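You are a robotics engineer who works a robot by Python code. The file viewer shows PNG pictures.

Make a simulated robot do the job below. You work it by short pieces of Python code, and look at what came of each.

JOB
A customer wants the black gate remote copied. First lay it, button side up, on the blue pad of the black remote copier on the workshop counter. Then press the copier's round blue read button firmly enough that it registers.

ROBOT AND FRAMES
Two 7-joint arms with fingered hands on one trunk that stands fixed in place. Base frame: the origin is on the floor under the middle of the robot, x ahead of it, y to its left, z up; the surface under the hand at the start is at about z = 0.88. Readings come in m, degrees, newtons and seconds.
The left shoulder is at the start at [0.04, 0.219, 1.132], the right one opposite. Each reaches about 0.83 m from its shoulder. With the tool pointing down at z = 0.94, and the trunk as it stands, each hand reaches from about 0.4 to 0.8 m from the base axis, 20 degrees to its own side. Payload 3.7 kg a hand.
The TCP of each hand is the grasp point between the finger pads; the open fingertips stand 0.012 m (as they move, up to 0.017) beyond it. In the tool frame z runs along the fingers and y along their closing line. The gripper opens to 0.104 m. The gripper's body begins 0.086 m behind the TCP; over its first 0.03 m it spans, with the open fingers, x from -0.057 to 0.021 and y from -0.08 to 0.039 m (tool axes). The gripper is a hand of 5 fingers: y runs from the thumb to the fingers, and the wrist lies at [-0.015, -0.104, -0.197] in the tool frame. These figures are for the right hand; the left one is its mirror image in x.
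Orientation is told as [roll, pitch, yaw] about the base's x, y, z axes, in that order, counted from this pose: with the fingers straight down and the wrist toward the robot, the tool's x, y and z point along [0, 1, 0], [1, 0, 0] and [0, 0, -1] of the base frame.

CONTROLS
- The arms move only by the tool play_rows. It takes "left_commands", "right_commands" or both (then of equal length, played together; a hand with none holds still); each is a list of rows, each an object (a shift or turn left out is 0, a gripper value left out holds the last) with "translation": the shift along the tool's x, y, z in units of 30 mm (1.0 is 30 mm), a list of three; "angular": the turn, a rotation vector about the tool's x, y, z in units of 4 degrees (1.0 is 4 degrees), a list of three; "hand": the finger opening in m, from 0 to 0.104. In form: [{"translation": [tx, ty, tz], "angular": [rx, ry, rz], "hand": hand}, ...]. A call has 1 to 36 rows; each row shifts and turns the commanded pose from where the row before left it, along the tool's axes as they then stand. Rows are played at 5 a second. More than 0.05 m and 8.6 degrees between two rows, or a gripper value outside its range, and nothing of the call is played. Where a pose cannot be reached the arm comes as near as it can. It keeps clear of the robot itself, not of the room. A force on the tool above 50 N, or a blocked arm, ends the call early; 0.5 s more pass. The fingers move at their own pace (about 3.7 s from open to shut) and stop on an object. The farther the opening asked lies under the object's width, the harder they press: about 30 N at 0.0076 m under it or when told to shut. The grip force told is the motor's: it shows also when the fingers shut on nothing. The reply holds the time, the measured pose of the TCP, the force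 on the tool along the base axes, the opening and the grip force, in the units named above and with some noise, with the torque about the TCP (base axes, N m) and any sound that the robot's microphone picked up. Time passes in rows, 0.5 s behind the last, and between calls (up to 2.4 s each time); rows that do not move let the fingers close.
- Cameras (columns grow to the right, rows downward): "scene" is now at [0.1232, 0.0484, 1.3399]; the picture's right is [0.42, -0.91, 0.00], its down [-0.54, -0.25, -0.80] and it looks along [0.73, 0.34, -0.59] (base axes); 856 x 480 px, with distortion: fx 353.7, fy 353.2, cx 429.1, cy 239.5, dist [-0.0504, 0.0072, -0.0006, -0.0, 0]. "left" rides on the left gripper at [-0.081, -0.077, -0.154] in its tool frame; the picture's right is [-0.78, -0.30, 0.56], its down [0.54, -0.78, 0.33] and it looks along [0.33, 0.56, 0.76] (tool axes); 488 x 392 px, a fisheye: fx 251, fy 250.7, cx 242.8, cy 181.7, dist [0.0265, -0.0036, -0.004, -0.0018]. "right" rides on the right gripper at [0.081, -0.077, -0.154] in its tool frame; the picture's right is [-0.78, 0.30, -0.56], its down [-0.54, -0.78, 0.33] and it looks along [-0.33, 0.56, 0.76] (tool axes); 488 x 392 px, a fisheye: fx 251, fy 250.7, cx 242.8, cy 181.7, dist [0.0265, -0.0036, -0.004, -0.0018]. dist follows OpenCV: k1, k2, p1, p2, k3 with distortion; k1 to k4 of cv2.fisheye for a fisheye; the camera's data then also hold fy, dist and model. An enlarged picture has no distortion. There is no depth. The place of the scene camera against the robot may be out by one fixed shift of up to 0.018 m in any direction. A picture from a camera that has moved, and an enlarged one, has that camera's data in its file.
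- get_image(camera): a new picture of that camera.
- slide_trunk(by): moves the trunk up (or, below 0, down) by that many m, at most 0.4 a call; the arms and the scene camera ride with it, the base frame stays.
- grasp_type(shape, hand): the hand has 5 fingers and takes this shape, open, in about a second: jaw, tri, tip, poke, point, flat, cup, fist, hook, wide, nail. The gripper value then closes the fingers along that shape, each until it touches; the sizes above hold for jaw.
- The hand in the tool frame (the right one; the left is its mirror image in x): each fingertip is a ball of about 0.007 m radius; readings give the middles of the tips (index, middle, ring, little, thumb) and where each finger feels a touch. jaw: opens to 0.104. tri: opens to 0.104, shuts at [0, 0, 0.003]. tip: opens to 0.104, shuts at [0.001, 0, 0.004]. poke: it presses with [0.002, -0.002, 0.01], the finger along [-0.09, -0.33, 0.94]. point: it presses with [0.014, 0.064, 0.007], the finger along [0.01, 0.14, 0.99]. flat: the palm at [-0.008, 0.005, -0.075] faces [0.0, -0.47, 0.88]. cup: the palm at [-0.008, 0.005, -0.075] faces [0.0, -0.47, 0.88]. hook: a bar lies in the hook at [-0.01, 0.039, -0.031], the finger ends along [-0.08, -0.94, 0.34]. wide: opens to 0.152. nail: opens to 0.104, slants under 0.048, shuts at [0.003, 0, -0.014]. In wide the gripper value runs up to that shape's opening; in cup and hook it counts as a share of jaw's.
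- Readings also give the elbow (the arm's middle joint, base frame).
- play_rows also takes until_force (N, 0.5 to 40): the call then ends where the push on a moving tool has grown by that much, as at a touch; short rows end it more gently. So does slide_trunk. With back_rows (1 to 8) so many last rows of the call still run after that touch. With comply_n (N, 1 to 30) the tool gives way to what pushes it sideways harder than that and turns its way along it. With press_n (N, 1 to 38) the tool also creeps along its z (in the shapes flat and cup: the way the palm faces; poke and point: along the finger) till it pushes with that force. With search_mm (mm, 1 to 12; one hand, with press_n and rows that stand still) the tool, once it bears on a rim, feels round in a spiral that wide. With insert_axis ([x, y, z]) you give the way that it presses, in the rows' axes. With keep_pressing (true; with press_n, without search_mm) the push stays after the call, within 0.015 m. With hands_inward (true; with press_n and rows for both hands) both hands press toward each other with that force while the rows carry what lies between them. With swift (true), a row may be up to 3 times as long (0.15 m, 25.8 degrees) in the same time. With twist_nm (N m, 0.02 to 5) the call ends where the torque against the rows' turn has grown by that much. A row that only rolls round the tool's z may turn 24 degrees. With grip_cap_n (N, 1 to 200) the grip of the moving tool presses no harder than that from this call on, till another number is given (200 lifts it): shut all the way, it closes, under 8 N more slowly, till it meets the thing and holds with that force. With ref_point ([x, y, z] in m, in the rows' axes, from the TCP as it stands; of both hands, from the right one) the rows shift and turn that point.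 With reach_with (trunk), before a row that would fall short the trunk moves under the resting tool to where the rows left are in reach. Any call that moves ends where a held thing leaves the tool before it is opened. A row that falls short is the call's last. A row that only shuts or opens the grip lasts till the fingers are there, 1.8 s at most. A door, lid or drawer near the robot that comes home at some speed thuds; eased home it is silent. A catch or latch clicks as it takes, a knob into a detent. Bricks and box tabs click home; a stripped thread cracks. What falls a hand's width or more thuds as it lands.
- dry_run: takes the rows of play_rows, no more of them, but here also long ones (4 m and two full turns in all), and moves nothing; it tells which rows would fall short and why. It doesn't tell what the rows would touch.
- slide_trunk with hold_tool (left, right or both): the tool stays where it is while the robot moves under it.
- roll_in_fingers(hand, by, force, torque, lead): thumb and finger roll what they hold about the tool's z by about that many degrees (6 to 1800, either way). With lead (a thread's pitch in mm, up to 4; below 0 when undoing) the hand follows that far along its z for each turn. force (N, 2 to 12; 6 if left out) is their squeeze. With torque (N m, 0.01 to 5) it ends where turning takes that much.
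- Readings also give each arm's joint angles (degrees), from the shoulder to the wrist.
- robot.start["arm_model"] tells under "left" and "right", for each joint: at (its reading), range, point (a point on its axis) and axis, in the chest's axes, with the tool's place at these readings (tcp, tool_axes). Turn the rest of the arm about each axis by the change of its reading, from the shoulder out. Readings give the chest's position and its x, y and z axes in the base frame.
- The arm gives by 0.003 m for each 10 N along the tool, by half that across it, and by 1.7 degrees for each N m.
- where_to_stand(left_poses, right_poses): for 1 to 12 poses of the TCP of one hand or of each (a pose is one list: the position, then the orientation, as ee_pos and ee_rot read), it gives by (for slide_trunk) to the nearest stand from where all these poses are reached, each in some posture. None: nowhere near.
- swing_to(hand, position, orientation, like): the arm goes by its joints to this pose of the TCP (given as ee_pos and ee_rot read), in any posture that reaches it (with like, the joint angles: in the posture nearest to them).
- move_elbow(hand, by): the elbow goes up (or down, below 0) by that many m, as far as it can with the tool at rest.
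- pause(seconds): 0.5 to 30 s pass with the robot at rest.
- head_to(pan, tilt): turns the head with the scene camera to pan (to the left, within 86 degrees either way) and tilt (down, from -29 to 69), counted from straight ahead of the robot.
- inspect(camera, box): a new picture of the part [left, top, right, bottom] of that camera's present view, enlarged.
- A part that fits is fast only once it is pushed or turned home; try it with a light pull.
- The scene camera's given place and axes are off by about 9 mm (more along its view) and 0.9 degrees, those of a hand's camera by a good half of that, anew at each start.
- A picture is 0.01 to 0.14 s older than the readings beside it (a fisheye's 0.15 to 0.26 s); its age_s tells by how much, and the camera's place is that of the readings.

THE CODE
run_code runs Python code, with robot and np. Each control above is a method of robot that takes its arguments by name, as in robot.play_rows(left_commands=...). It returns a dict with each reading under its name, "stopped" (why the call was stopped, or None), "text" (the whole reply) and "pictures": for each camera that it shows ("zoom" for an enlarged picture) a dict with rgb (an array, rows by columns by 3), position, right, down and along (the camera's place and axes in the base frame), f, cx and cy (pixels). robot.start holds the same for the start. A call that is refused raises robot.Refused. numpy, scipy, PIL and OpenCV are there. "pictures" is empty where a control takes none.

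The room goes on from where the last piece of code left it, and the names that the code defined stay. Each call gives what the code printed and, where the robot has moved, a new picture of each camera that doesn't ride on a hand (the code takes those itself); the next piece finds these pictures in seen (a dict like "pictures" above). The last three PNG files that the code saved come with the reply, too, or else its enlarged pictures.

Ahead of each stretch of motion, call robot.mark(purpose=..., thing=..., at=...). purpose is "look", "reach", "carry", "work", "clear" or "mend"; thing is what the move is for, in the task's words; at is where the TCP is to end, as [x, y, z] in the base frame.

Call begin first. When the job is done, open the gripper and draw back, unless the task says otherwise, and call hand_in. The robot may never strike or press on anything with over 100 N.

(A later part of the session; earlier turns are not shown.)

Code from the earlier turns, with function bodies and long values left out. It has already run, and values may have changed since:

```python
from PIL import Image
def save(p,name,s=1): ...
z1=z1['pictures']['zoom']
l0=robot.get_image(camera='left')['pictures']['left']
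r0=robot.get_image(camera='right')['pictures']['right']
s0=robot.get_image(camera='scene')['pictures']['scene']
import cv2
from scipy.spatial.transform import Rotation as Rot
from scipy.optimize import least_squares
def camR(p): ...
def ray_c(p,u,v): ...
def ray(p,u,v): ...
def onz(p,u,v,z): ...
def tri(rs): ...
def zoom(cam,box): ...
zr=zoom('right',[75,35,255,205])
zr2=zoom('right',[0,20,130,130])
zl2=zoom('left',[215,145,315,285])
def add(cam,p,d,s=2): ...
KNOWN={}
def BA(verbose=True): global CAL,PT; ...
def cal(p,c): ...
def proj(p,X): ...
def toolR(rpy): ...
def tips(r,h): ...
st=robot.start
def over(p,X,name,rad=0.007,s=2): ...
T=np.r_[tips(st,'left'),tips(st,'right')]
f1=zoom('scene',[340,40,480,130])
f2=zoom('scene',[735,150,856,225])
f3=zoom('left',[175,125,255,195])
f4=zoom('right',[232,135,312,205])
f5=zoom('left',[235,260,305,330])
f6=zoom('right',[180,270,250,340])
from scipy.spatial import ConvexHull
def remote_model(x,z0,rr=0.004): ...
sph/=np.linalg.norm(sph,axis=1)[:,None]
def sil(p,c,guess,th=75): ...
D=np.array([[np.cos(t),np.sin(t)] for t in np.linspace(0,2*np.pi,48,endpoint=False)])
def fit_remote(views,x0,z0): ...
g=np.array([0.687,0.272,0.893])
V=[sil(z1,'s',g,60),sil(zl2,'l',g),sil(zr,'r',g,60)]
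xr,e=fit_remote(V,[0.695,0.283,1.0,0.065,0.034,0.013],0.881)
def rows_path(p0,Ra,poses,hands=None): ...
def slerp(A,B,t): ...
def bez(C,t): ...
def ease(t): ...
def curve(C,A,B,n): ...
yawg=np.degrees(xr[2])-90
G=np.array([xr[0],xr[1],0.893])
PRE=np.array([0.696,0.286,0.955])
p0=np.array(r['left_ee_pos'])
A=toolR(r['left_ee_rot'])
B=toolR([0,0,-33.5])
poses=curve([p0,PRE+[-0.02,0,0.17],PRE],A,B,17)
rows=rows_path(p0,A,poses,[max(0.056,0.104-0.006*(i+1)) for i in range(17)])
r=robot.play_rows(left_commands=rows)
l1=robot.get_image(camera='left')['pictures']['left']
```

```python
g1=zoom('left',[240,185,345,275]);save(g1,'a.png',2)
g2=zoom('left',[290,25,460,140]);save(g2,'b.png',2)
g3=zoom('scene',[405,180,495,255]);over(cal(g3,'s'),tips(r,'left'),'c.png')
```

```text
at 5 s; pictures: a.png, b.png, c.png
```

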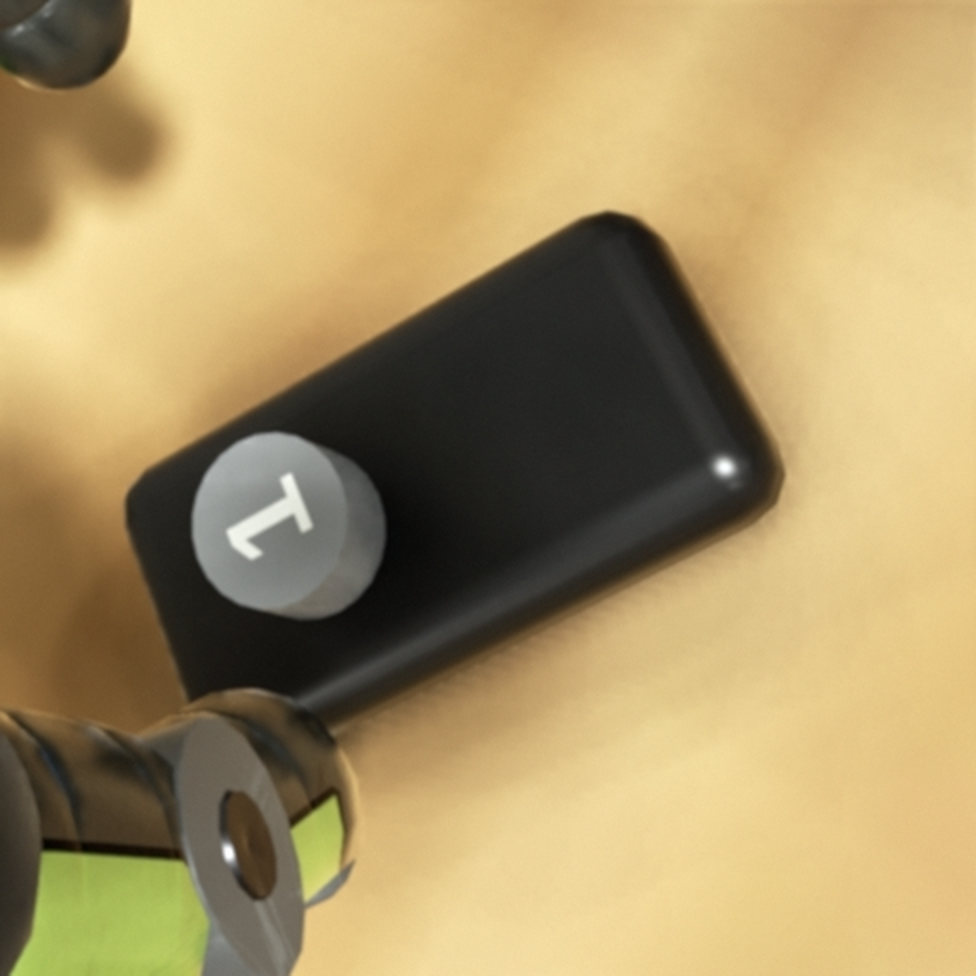

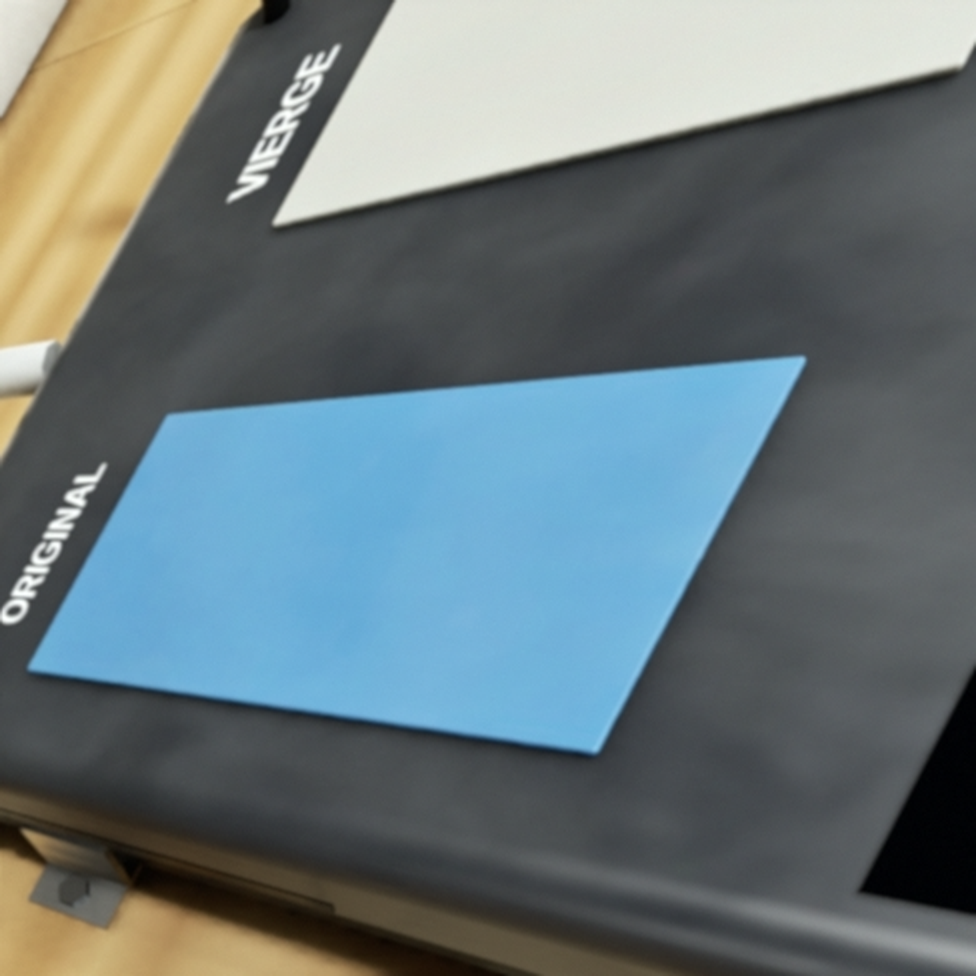

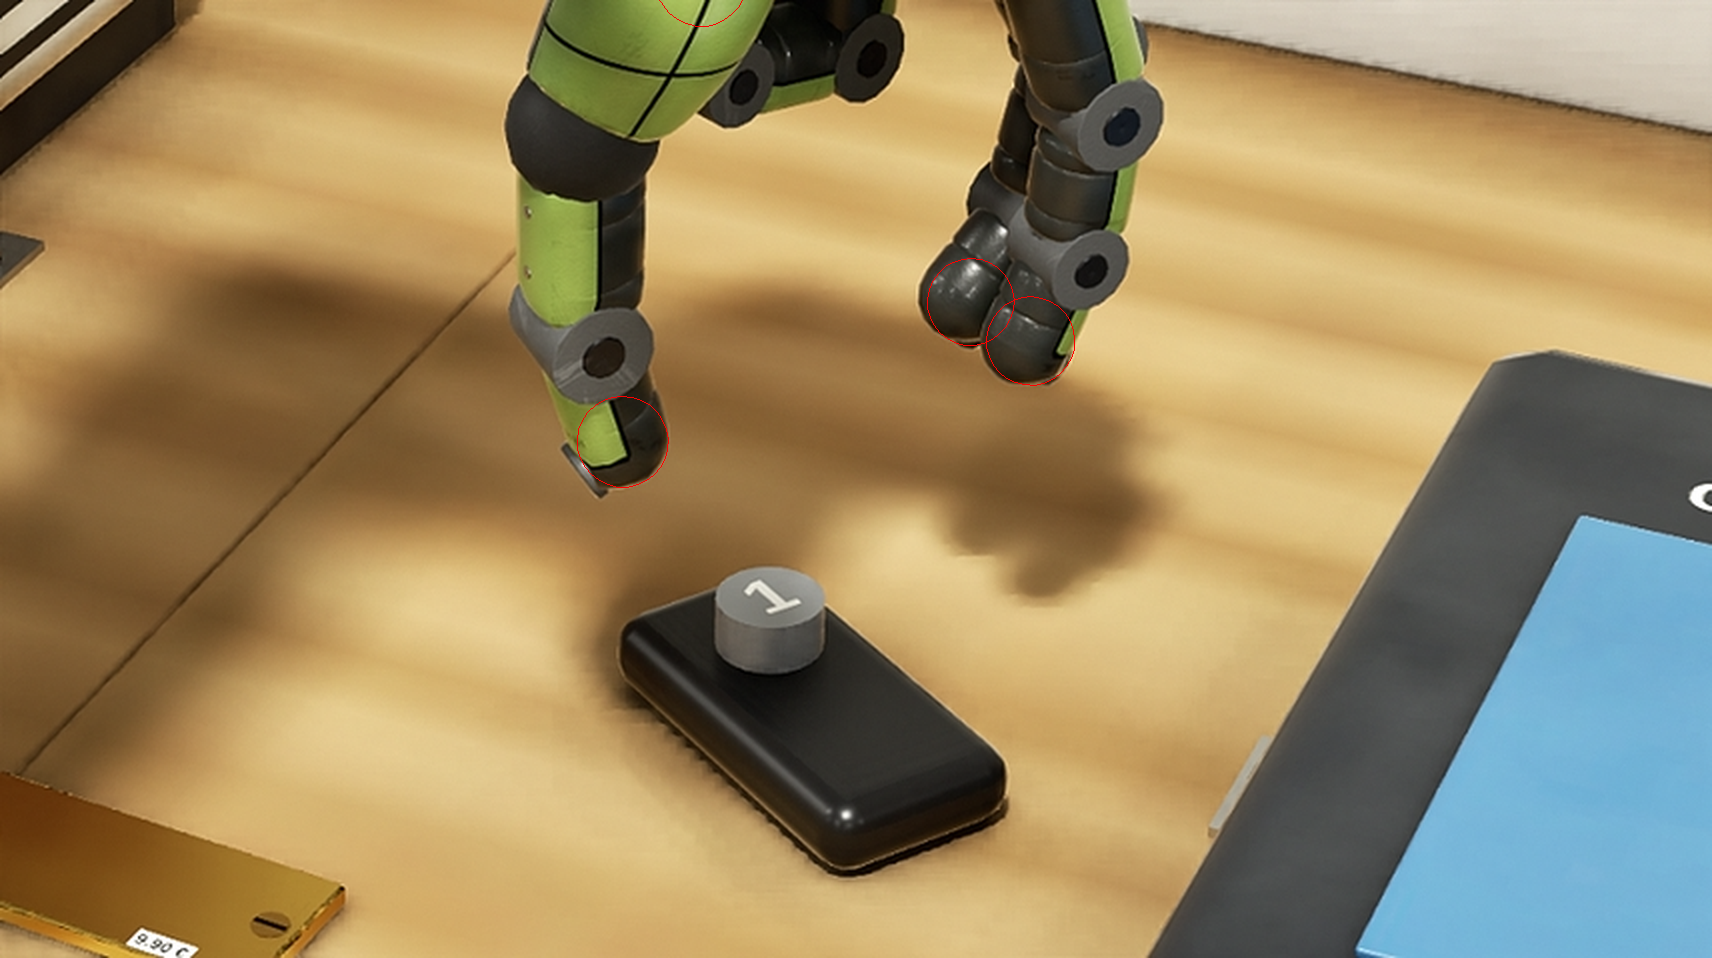

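```python
add('l',g1,dict(rb=(270,521)))
add('l',g2,dict(bFL=(28,667),bFR=(167,414),bNR=(806,357),bNL=(597,751),wFL=(274,224),wNL=(961,65)))
for n,P in zip('imrlt',tips(r,'left')): KNOWN['L1'+n]=(P,0.001)
add('s',g3,dict(L1t=(622,441),L1i=(1027,340),L1m=(964,297),rb=(770,597)))
add('l',l1,dict(L1i=(492,358),L1m=(462,381)))
BA(False)
for n in ['rb','bFL','bFR','bNR','bNL','lire','copie','p1R','eng']: print(n,PT[n])
V=[sil(z1,'s',g,50),sil(zl2,'l',g,100)]
xr,e=fit_remote(V,[0.695,0.283,1.0,0.065,0.034,0.013],0.881);print(xr,np.degrees(xr[2]),e)
def top(p,c,ctr,z,half=0.06,n=480):
    q=cal(p,c);a=np.linspace(half,-half,n);X,Y=np.meshgrid(a,a,indexing='ij')
    uv=proj(q,np.c_[X.ravel()+ctr[0],Y.ravel()+ctr[1],np.full(n*n,z)]).reshape(n,n,2).astype(np.float32)
    im=cv2.remap(p['rgb'],uv[...,0],uv[...,1],cv2.INTER_LINEAR)
    for k in np.arange(-half,half,0.01):
        i=int((k+half)/(2*half)*n);im[i,::3]=[255,0,0];im[::3,i]=[255,0,0]
    im[n//2]=[0,255,0];im[:,n//2]=[0,255,0]
    return im
c=[0.695,0.284]
Image.fromarray(np.vstack([np.hstack([top(g1,'l',c,0.887),top(g3,'s',c,0.887)]),np.hstack([top(zl2,'l',c,0.887),top(zr,'r',c,0.887)])])).save('a.png')
```

```text
rms 0.7484653803549975 [('bNL', 'l', np.float64(2.3)), ('Lt', 's', np.float64(2.4))]
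s [-0.0102  0.0123  0.0222] [0.6356 0.164  0.191 ]
l [-0.0064  0.0039  0.0096] [-0.5036 -0.0749 -0.1231]
r [ 0.0033 -0.0027  0.0036] [ 0.4033  0.3899 -0.1994]
rb [0.7021 0.2944 0.9046]
bFL [0.7295 0.1703 0.9379]
bFR [0.7303 0.0907 0.9375]
bNR [0.6109 0.0904 0.9374]
bNL [0.6104 0.17   0.9374]
lire [0.5605 0.0002 0.9451]
copie [ 0.5604 -0.0397  0.9456]
p1R [0.6135 0.3415 0.8835]
eng [0.486  0.5068 0.882 ]
[0.6191 0.2523 1.7842 0.0872 0.008  0.1474] 102.22581133469296 38.33655492339599
at 5 s; pictures: a.png
```

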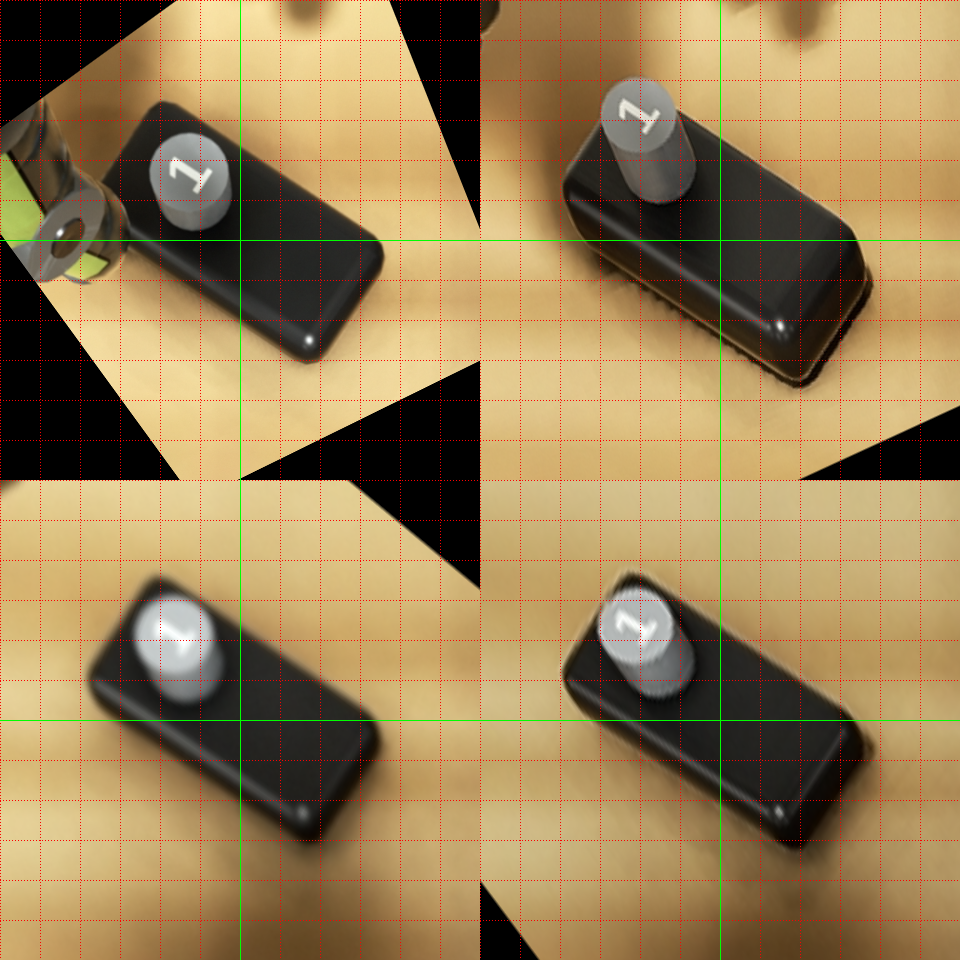

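```python
G=np.array([0.6955,0.2845,0.8925])
robot.mark(purpose='reach',thing='black gate remote',at=G.tolist())
p0=np.array(r['left_ee_pos']);A=toolR(r['left_ee_rot'])
poses=[(np.array([G[0],G[1],z]),A) for z in [0.935,0.915,0.901,0.8975,0.8955,0.894,0.8925]]
r=robot.play_rows(left_commands=rows_path(p0,A,poses,[0.052]*7),until_force=3)
def show(r,h='left'):
    print('\n'.join(l for l in r['text'].split('\n') if not l.startswith(('right' if h=='left' else 'left','chest','head','trunk'))));print('stopped',r['stopped'])
show(r)
g4=zoom('scene',[405,195,495,265]);save(g4,'a.png')
g5=zoom('left',[200,155,300,285]);save(g5,'b.png',2)
```

```text
t: 8.8
left_ee_pos: [0.694, 0.2833, 0.8944]
left_ee_rot: [0.1, 0.1, -33.6]
left_wrist_force: [0.4, 0.3, -0.8]
left_torque: [-0.01, -0.01, 0.02]
left_opening: 0.0508
left_grasp_force: 0.1
left_shape: tri
left_fingertips: [[-0.0087, 0.0333, 0.0047], [0.0099, 0.0328, 0.0037], [0.0252, -0.0079, -0.0554], [0.0374, -0.0082, -0.0615], [0.0003, -0.034, 0.0033]]
left_joint angles: [81.7, 31.0, -76.2, 38.2, 97.0, -57.8, -32.7]
left_elbow: [0.32, 0.3674, 1.0951]
left joints allow a turn about the tool's z of: [10.0, -100.0]
stopped None
at 9 s; pictures: scene, a.png, b.png
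```

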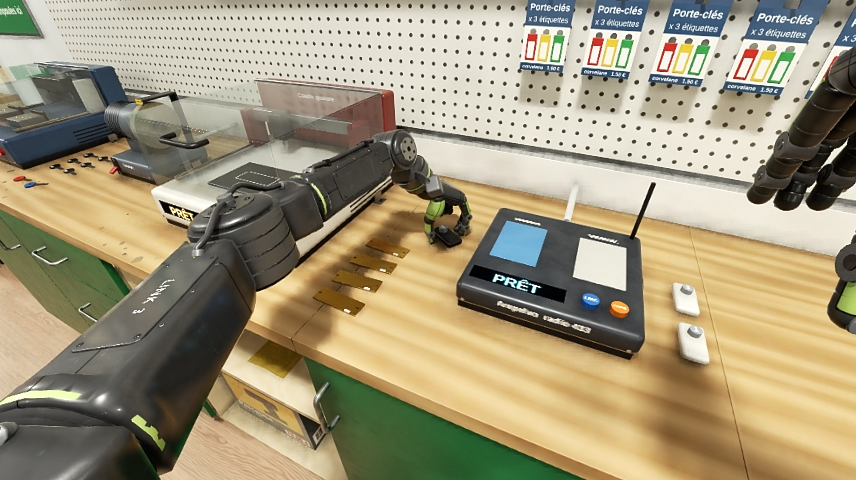

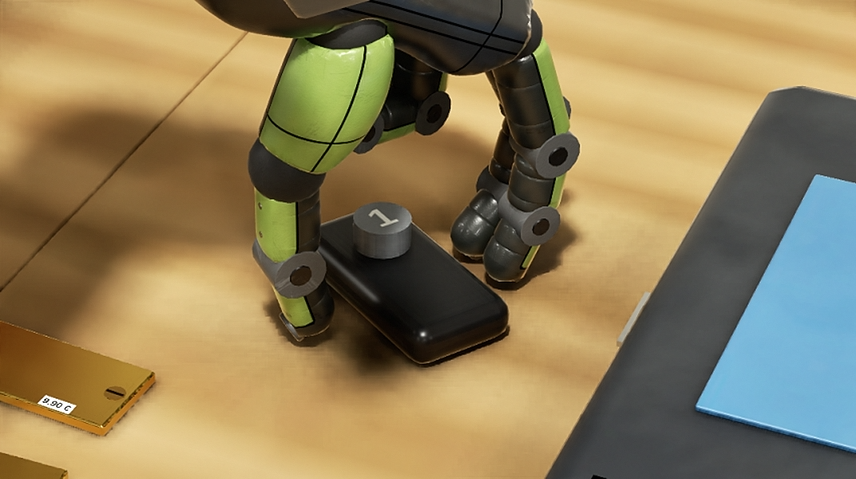

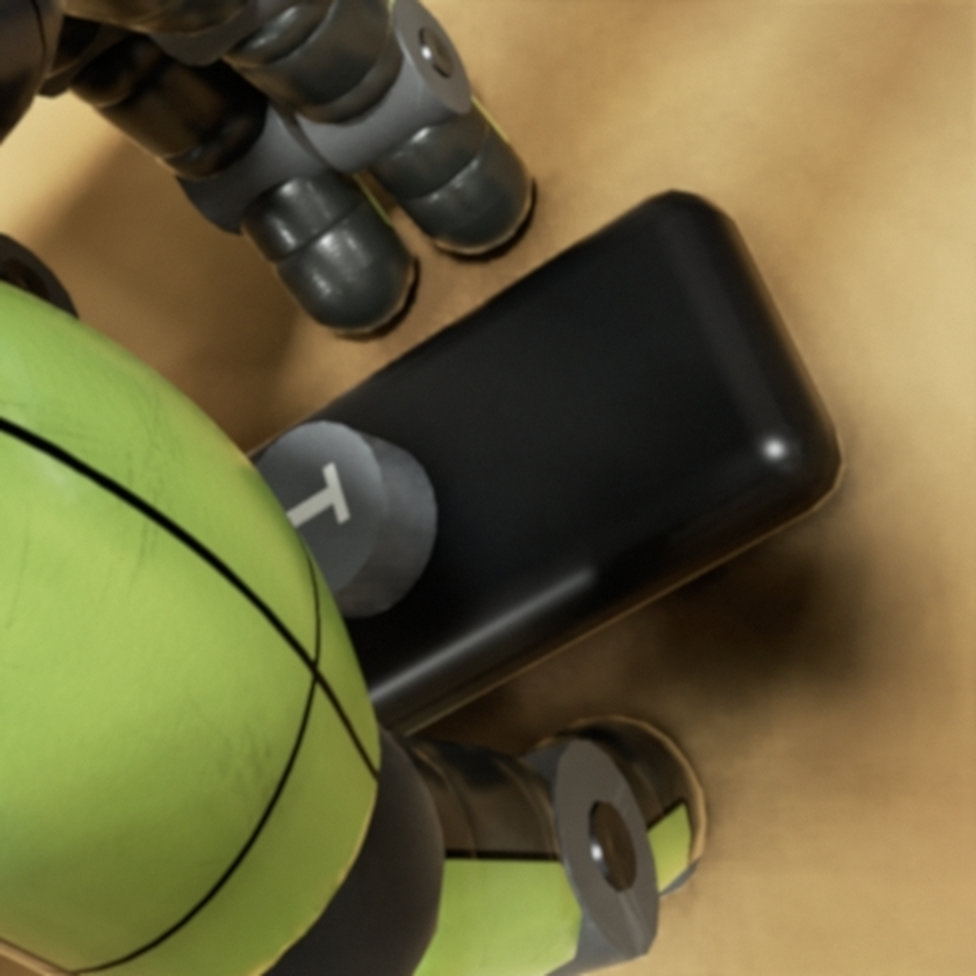

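```python
robot.mark(purpose='reach',thing='black gate remote',at=[0.695,0.2835,0.8932])
p0=np.array(r['left_ee_pos']);A=toolR(r['left_ee_rot']);P=p0+[0.001,0.0003,-0.0012]
r=robot.play_rows(left_commands=rows_path(p0,A,[(P,A)]*3,[0.046,0.0,0.0]),grip_cap_n=12)
show(r);rg=r
g4=zoom('scene',[405,195,495,265]);save(g4,'a.png')
g5=zoom('left',[200,155,300,285]);save(g5,'b.png',2)
PAD=np.mean([PT[n] for n in ['bFL','bFR','bNR','bNL']],0);print(PAD)
p0=np.array(r['left_ee_pos']);A=toolR(r['left_ee_rot'])
def carry(yaw,E):
    B=toolR([0,0,yaw]);n=18;out=[]
    C=[p0,p0+[0,0,0.09],p0+[-0.01,0,0.125],E+[0,0.02,0.04],E+[0,0,0.03],E]
    for i in range(1,n+1):
        t=ease(i/n);out.append((bez(C,t),slerp(A,B,ease(np.clip((t-0.12)/0.88,0,1)))))
    return out
for yaw in [-60,-66,-72,-78]:
    print(yaw,robot.dry_run(left_commands=rows_path(p0,A,carry(yaw,np.array([PAD[0]-0.003,PAD[1],0.972]))))['text'].split('\n')[0])
print(np.array([p for p,_ in carry(-66,np.array([PAD[0]-0.003,PAD[1],0.972]))]))
```

```text
t: 10.7
left_ee_pos: [0.6958, 0.2826, 0.8919]
left_ee_rot: [0.1, 0.1, -33.6]
left_wrist_force: [-0.4, 0.2, 0.6]
left_mean force: [-0.05, -0.3, -0.3]
left_torque: [-0.02, 0.02, 0.0]
left_opening: 0.0319
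left_grasp_force: 12.2
left_shape: tri
left_fingertips: [[-0.0076, 0.022, 0.0034], [0.0085, 0.0221, 0.0037], [0.0244, -0.0068, -0.0625], [0.036, -0.0076, -0.0668], [0.0003, -0.0236, 0.0035]]
left_touch: [[-0.0083, 0.0172, 0.0047], [0.0087, 0.0174, 0.0038], -, -, [0.0002, -0.0188, 0.0031]]
left_joint angles: [81.6, 30.6, -76.1, 37.6, 97.1, -57.8, -33.1]
left_elbow: [0.3194, 0.3629, 1.0953]
left joints allow a turn about the tool's z of: [10.0, -100.0]
stopped None
[0.6703 0.1303 0.9376]
-60 every row is in reach
-66 every row is in reach
-72 every row is in reach
-78 left hand would fall short: row 15, 17 (row 15: joint 4 at its end (1 is at the shoulder); short by 0.007 m and 2.0 degrees; no clear posture reaches the last pose from here; it does with the tool turned by [3.0, -15.0, 0.0] degrees about the base axes; with reach_with the robot looks for a place from which the rows are in reach)
[[0.6957 0.2826 0.9019]
 [0.6955 0.2824 0.9159]
 [0.6948 0.2814 0.9322]
 [0.6935 0.2787 0.9491]
 [0.6916 0.2731 0.965 ]
 [0.6889 0.2637 0.9789]
 [0.6856 0.25   0.9899]
 [0.682  0.2326 0.9977]
 [0.6784 0.2127 1.0023]
 [0.6751 0.1923 1.0039]
 [0.6722 0.1733 1.0031]
 [0.6701 0.1574 1.0003]
 [0.6687 0.1455 0.996 ]
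 [0.6678 0.1377 0.9909]
 [0.6674 0.1332 0.9853]
 [0.6673 0.1311 0.98  ]
 [0.6673 0.1304 0.9753]
 [0.6673 0.1303 0.972 ]]
at 11 s; pictures: scene, a.png, b.png
```

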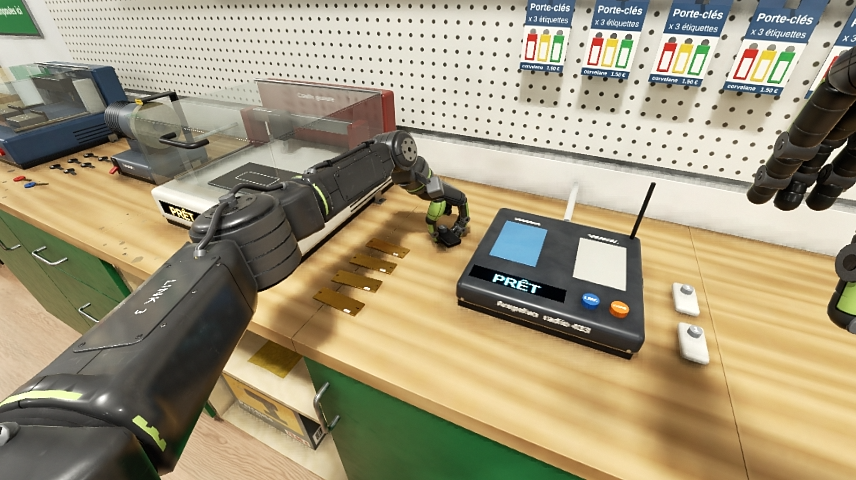

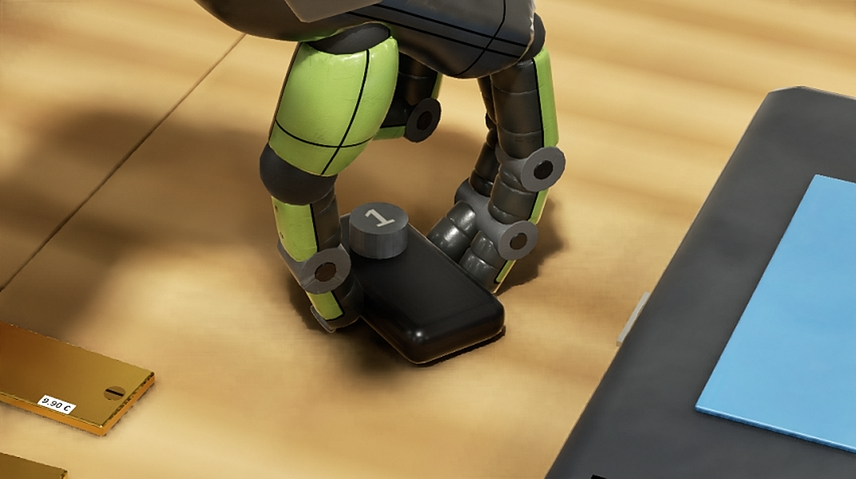

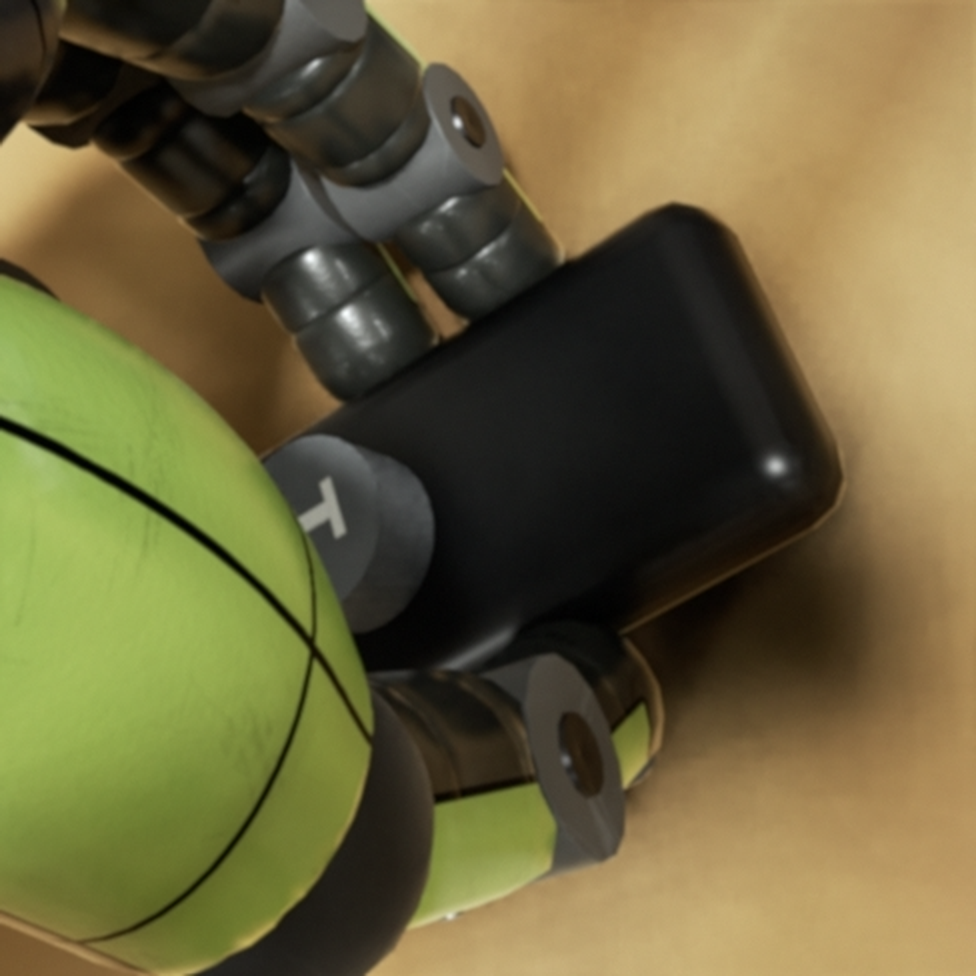

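```python
E=np.array([0.667,0.1295,0.970])
robot.mark(purpose='carry',thing='black gate remote',at=[0.667,0.1295,0.948])
r=robot.play_rows(left_commands=rows_path(p0,A,carry(-68,E)));show(r)
g4=zoom('scene',[465,185,575,280]);save(g4,'a.png')
l2=robot.get_image(camera='left')['pictures']['left'];over(cal(l2,'l'),np.r_[tips(r,'left'),[PT[n] for n in ['bFL','bNL','bNR','bFR','lire']]],'b.png')
g6=zoom('left',[200,155,300,285]);save(g6,'c.png',2)
```

```text
t: 14.6
left_ee_pos: [0.6651, 0.1298, 0.9706]
left_ee_rot: [-0.1, -0.3, -67.9]
left_wrist_force: [0.6, -1.0, 0.6]
left_torque: [0.05, 0.0, 0.02]
left_opening: 0.0319
left_grasp_force: 12.0
left_shape: tri
left_fingertips: [[-0.0076, 0.022, 0.0034], [0.0085, 0.0221, 0.0037], [0.0246, -0.0045, -0.0655], [0.0366, -0.006, -0.0697], [0.0003, -0.0236, 0.0035]]
left_touch: [[-0.0082, 0.0179, 0.0036], [0.0089, 0.0176, 0.0048], -, -, [0.0006, -0.0189, 0.0034]]
left_joint angles: [88.7, 15.1, -70.4, 30.5, 102.8, -76.4, -55.4]
left_elbow: [0.3538, 0.2853, 1.1322]
left joints allow a turn about the tool's z of: [0.0, -140.0]
stopped None
at 15 s; pictures: scene, a.png, b.png, c.png
```

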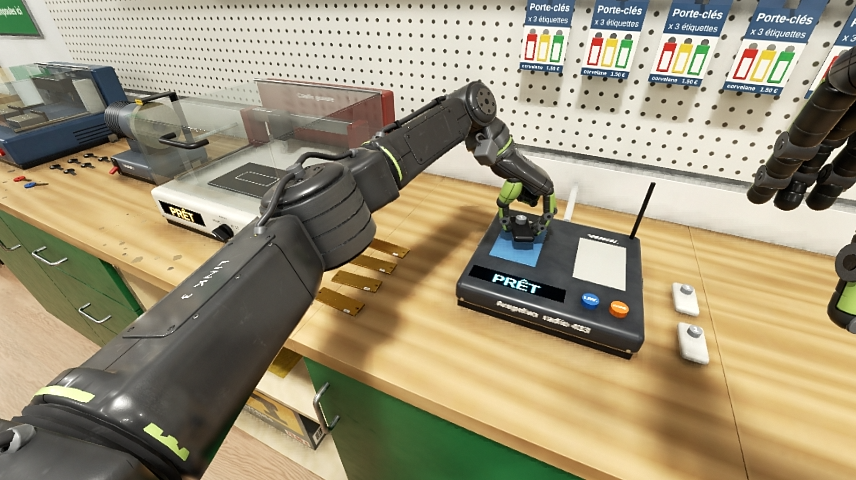

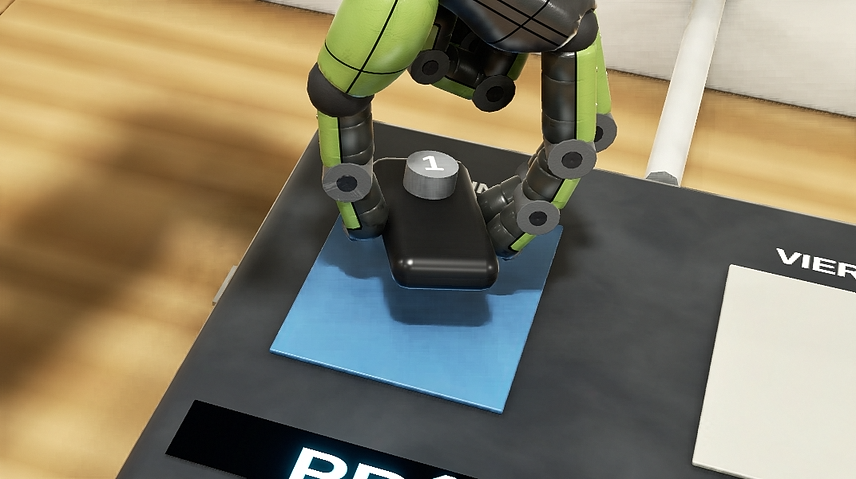

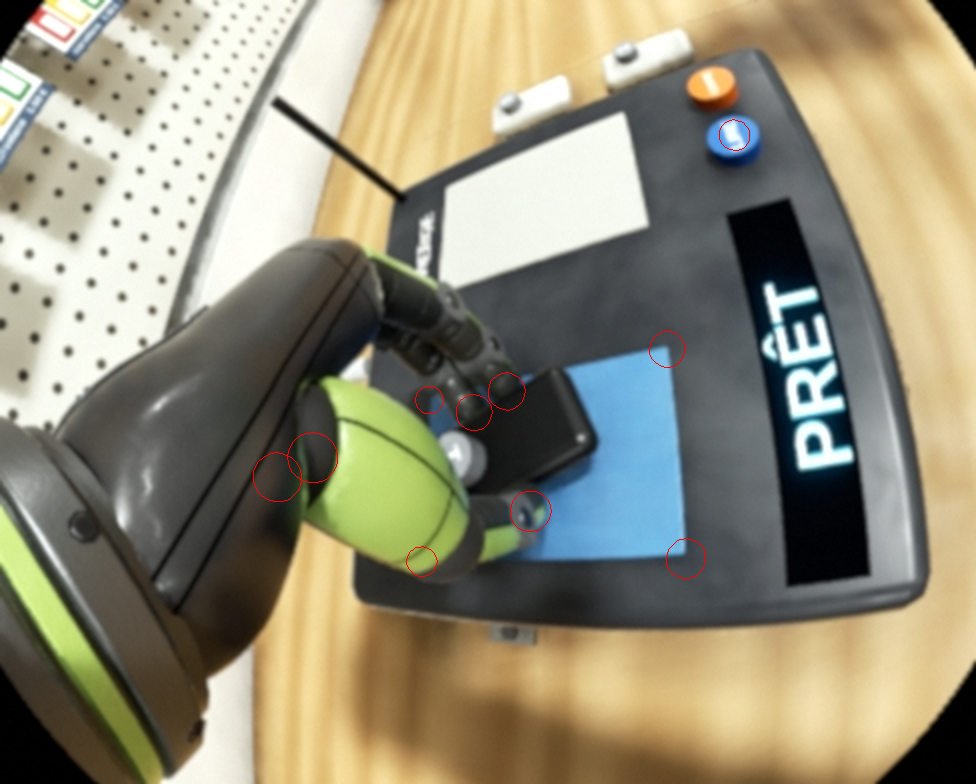

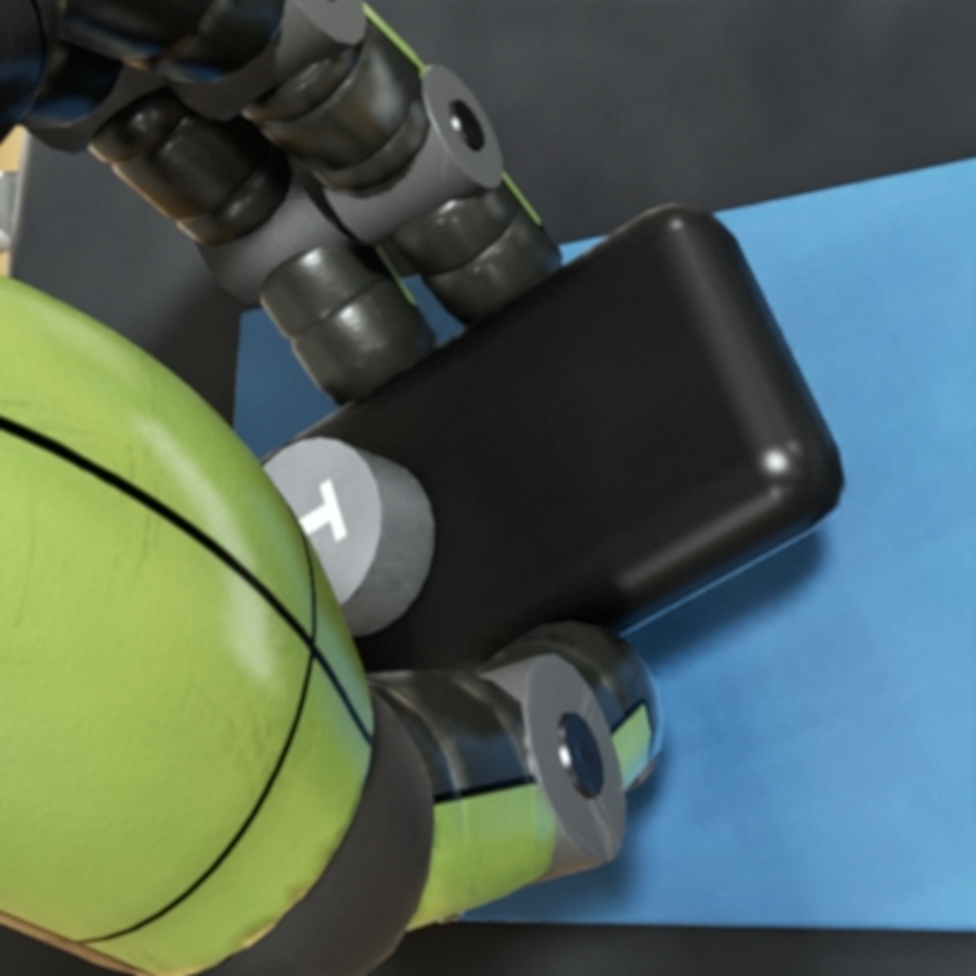

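```python
gb=zoom('left',[325,20,405,115]);save(gb,'c.png',2)
robot.mark(purpose='carry',thing='black gate remote',at=[0.668,0.1295,0.948])
p0=np.array(r['left_ee_pos']);A=toolR(r['left_ee_rot'])
poses=[(np.array([0.668,0.1295,z]),A) for z in [0.958,0.954,0.952,0.9505,0.9495,0.9485,0.9475,0.9465,0.9455,0.9445]]
r=robot.play_rows(left_commands=rows_path(p0,A,poses),until_force=2.5);show(r)
g4=zoom('scene',[465,185,575,280]);save(g4,'a.png')
```

```text
t: 17.3
left_ee_pos: [0.6689, 0.1312, 0.9489]
left_ee_rot: [-0.1, -0.3, -67.9]
left_wrist_force: [0.3, 0.2, 0.8]
left_torque: [-0.01, -0.01, 0.0]
left_opening: 0.0319
left_grasp_force: 12.1
left_shape: tri
left_fingertips: [[-0.0076, 0.022, 0.0034], [0.0085, 0.0221, 0.0037], [0.0246, -0.0045, -0.0655], [0.0366, -0.006, -0.0697], [0.0003, -0.0236, 0.0035]]
left_touch: [[-0.0078, 0.0169, 0.0038], [0.0091, 0.0175, 0.0041], -, -, [-0.0002, -0.0187, 0.0024]]
left_joint angles: [86.9, 14.1, -69.8, 28.2, 102.3, -75.2, -57.8]
left_elbow: [0.3507, 0.2795, 1.1226]
left joints allow a turn about the tool's z of: [0.0, -140.0]
stopped in row 9 (left hand): the force on the tool changed by as much as was asked; the commanded pose now lies on the row's line, as far along as the tool got
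stopped stopped in row 9 (left hand): the force on the tool changed by as much as was asked; the commanded pose now lies on the row's line, as far along as the tool got
at 17 s; pictures: scene, c.png, a.png
```

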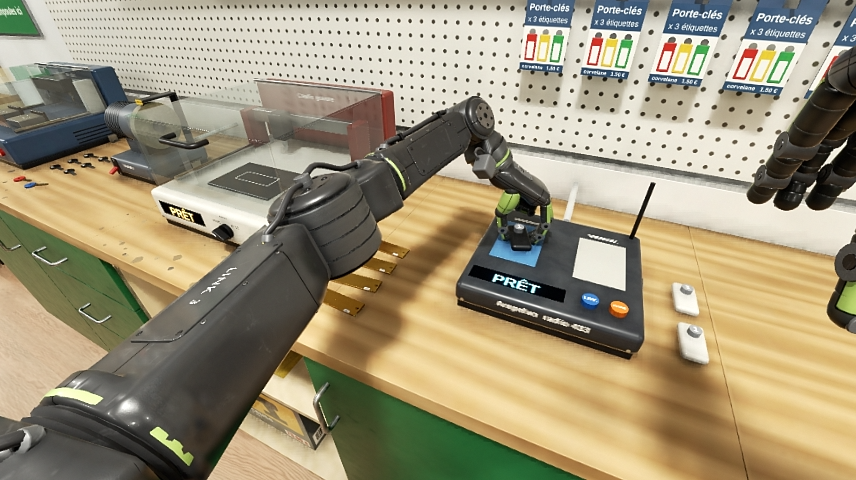

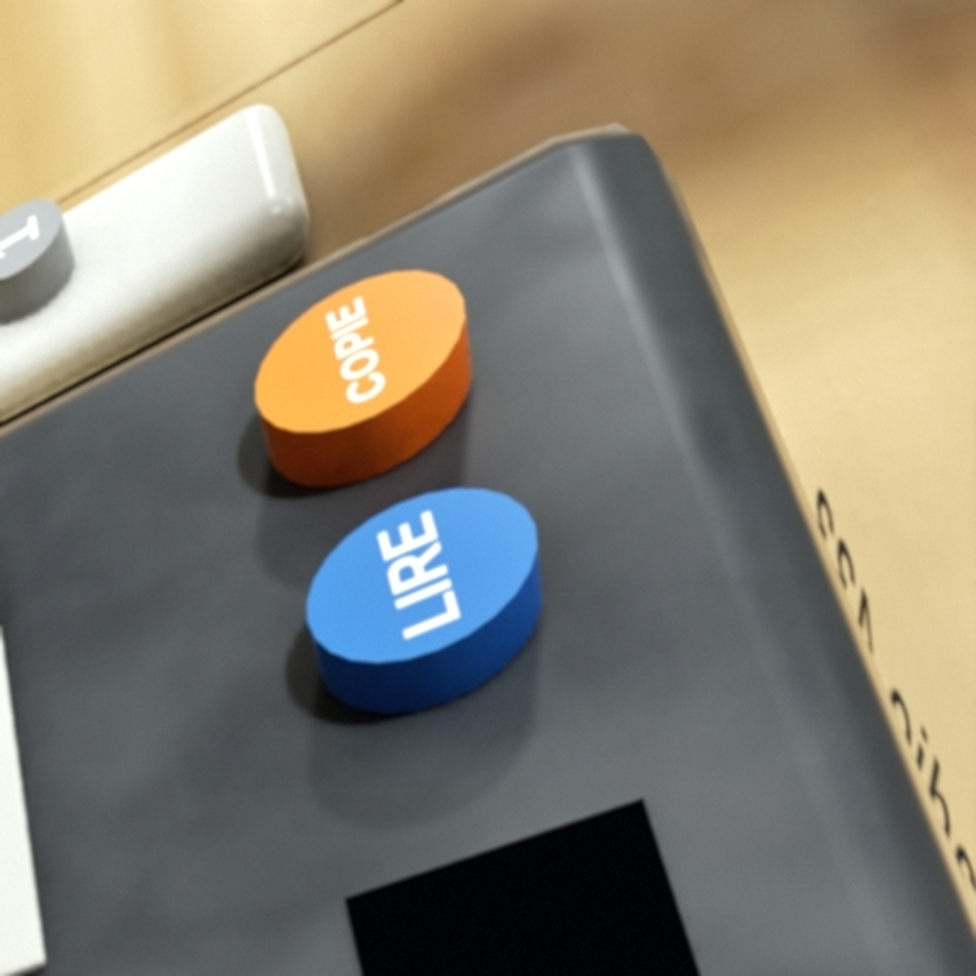

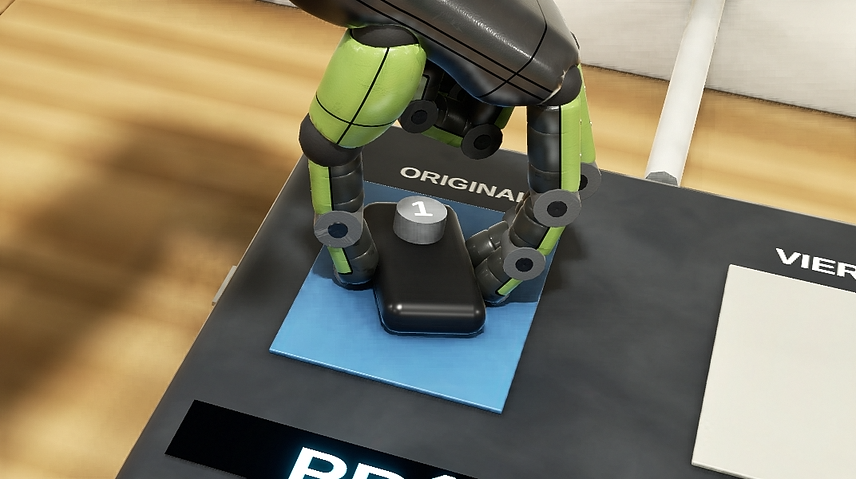

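```python
add('l',gb,dict(lire=(422,572),copie=(361,348),dFR=(346,899),dNR=(643,799)))
BA(False);print(PT['lire'],PT['copie'])
p0=np.array(r['left_ee_pos']);A=toolR(r['left_ee_rot']);B=toolR([0,0,-68])
BT=PT['lire']-B@np.array([-0.002,-0.002,0.01]);print(BT)
H=BT+[0,0,0.035]
robot.mark(purpose='clear',thing='black gate remote',at=[float(p0[0]),float(p0[1]),0.99])
up=[(p0,A)]+[(p0+[dx,0,dz],A) for dx,dz in [(0,0.006),(0,0.018),(-0.002,0.032),(-0.005,0.043)]]
r=robot.play_rows(left_commands=rows_path(p0,A,up,[0.054]*5));show(r)
assert r['stopped'] is None and r['left_opening']>0.048
robot.mark(purpose='reach',thing='round blue read button',at=BT.tolist())
p0=np.array(r['left_ee_pos']);A=toolR(r['left_ee_rot'])
r=robot.play_rows(left_commands=rows_path(p0,A,curve([p0,p0+[-0.025,-0.02,0.02],H+[0.01,0.015,0.025],H],A,B,9)))
r=robot.grasp_type(shape='poke',hand='left');show(r)
print(tips(r,'left'))
g4=zoom('scene',[470,190,660,340]);over(cal(g4,'s'),tips(r,'left'),'a.png')
l3=robot.get_image(camera='left')['pictures']['left'];over(cal(l3,'l'),np.r_[tips(r,'left'),[PT[n] for n in ['lire','copie']]],'b.png')
```

```text
rms 0.7507348657401478 [('bNL', 'l', np.float64(2.3)), ('Lt', 's', np.float64(2.4))]
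s [-0.0101  0.0124  0.0221] [0.6377 0.1595 0.1778]
l [-0.0064  0.0039  0.0095] [-0.5055 -0.0759 -0.1398]
r [ 0.0034 -0.0027  0.0036] [ 0.4131  0.3953 -0.2099]
[0.5607 0.0001 0.9451] [ 0.5607 -0.0398  0.9451]
[ 0.5633 -0.001   0.9551]
t: 19.7
left_ee_pos: [0.6648, 0.1306, 0.9935]
left_ee_rot: [0.0, -0.2, -67.9]
left_wrist_force: [1.0, -0.8, -0.2]
left_torque: [0.01, -0.02, -0.01]
left_opening: 0.0538
left_grasp_force: 0.1
left_shape: tri
left_fingertips: [[-0.0089, 0.0343, 0.004], [0.0088, 0.0338, 0.004], [0.0249, -0.0068, -0.0561], [0.0358, -0.0082, -0.0615], [-0.0009, -0.035, 0.0028]]
left_joint angles: [90.4, 15.1, -68.7, 30.7, 101.4, -78.6, -54.2]
left_elbow: [0.3501, 0.2863, 1.1416]
left joints allow a turn about the tool's z of: [0.0, -140.0]
stopped None
t: 24.3
left_ee_pos: [0.5629, -0.0011, 0.9875]
left_ee_rot: [0.0, 0.4, -67.9]
left_wrist_force: [1.2, 1.0, -0.4]
left_torque: [0.02, 0.02, -0.02]
left_opening: 0.0
left_grasp_force: 0.1
left_shape: poke
left_fingertips: [[-0.0019, 0.0033, 0.0036], [0.0092, -0.0031, -0.0439], [0.0251, -0.0081, -0.0506], [0.0393, -0.0093, -0.0571], [-0.0098, 0.0, -0.0402]]
left_joint angles: [87.1, 20.6, -74.1, 73.7, 93.2, -68.1, -16.8]
left_elbow: [0.3439, 0.3118, 1.1219]
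stopped None
[[ 0.5624 -0.0048  0.9839]
 [ 0.5704  0.0049  1.0314]
 [ 0.5832  0.0155  1.0382]
 [ 0.596   0.0219  1.0447]
 [ 0.5539 -0.005   1.0277]]
at 24 s; pictures: scene, a.png, b.png
```

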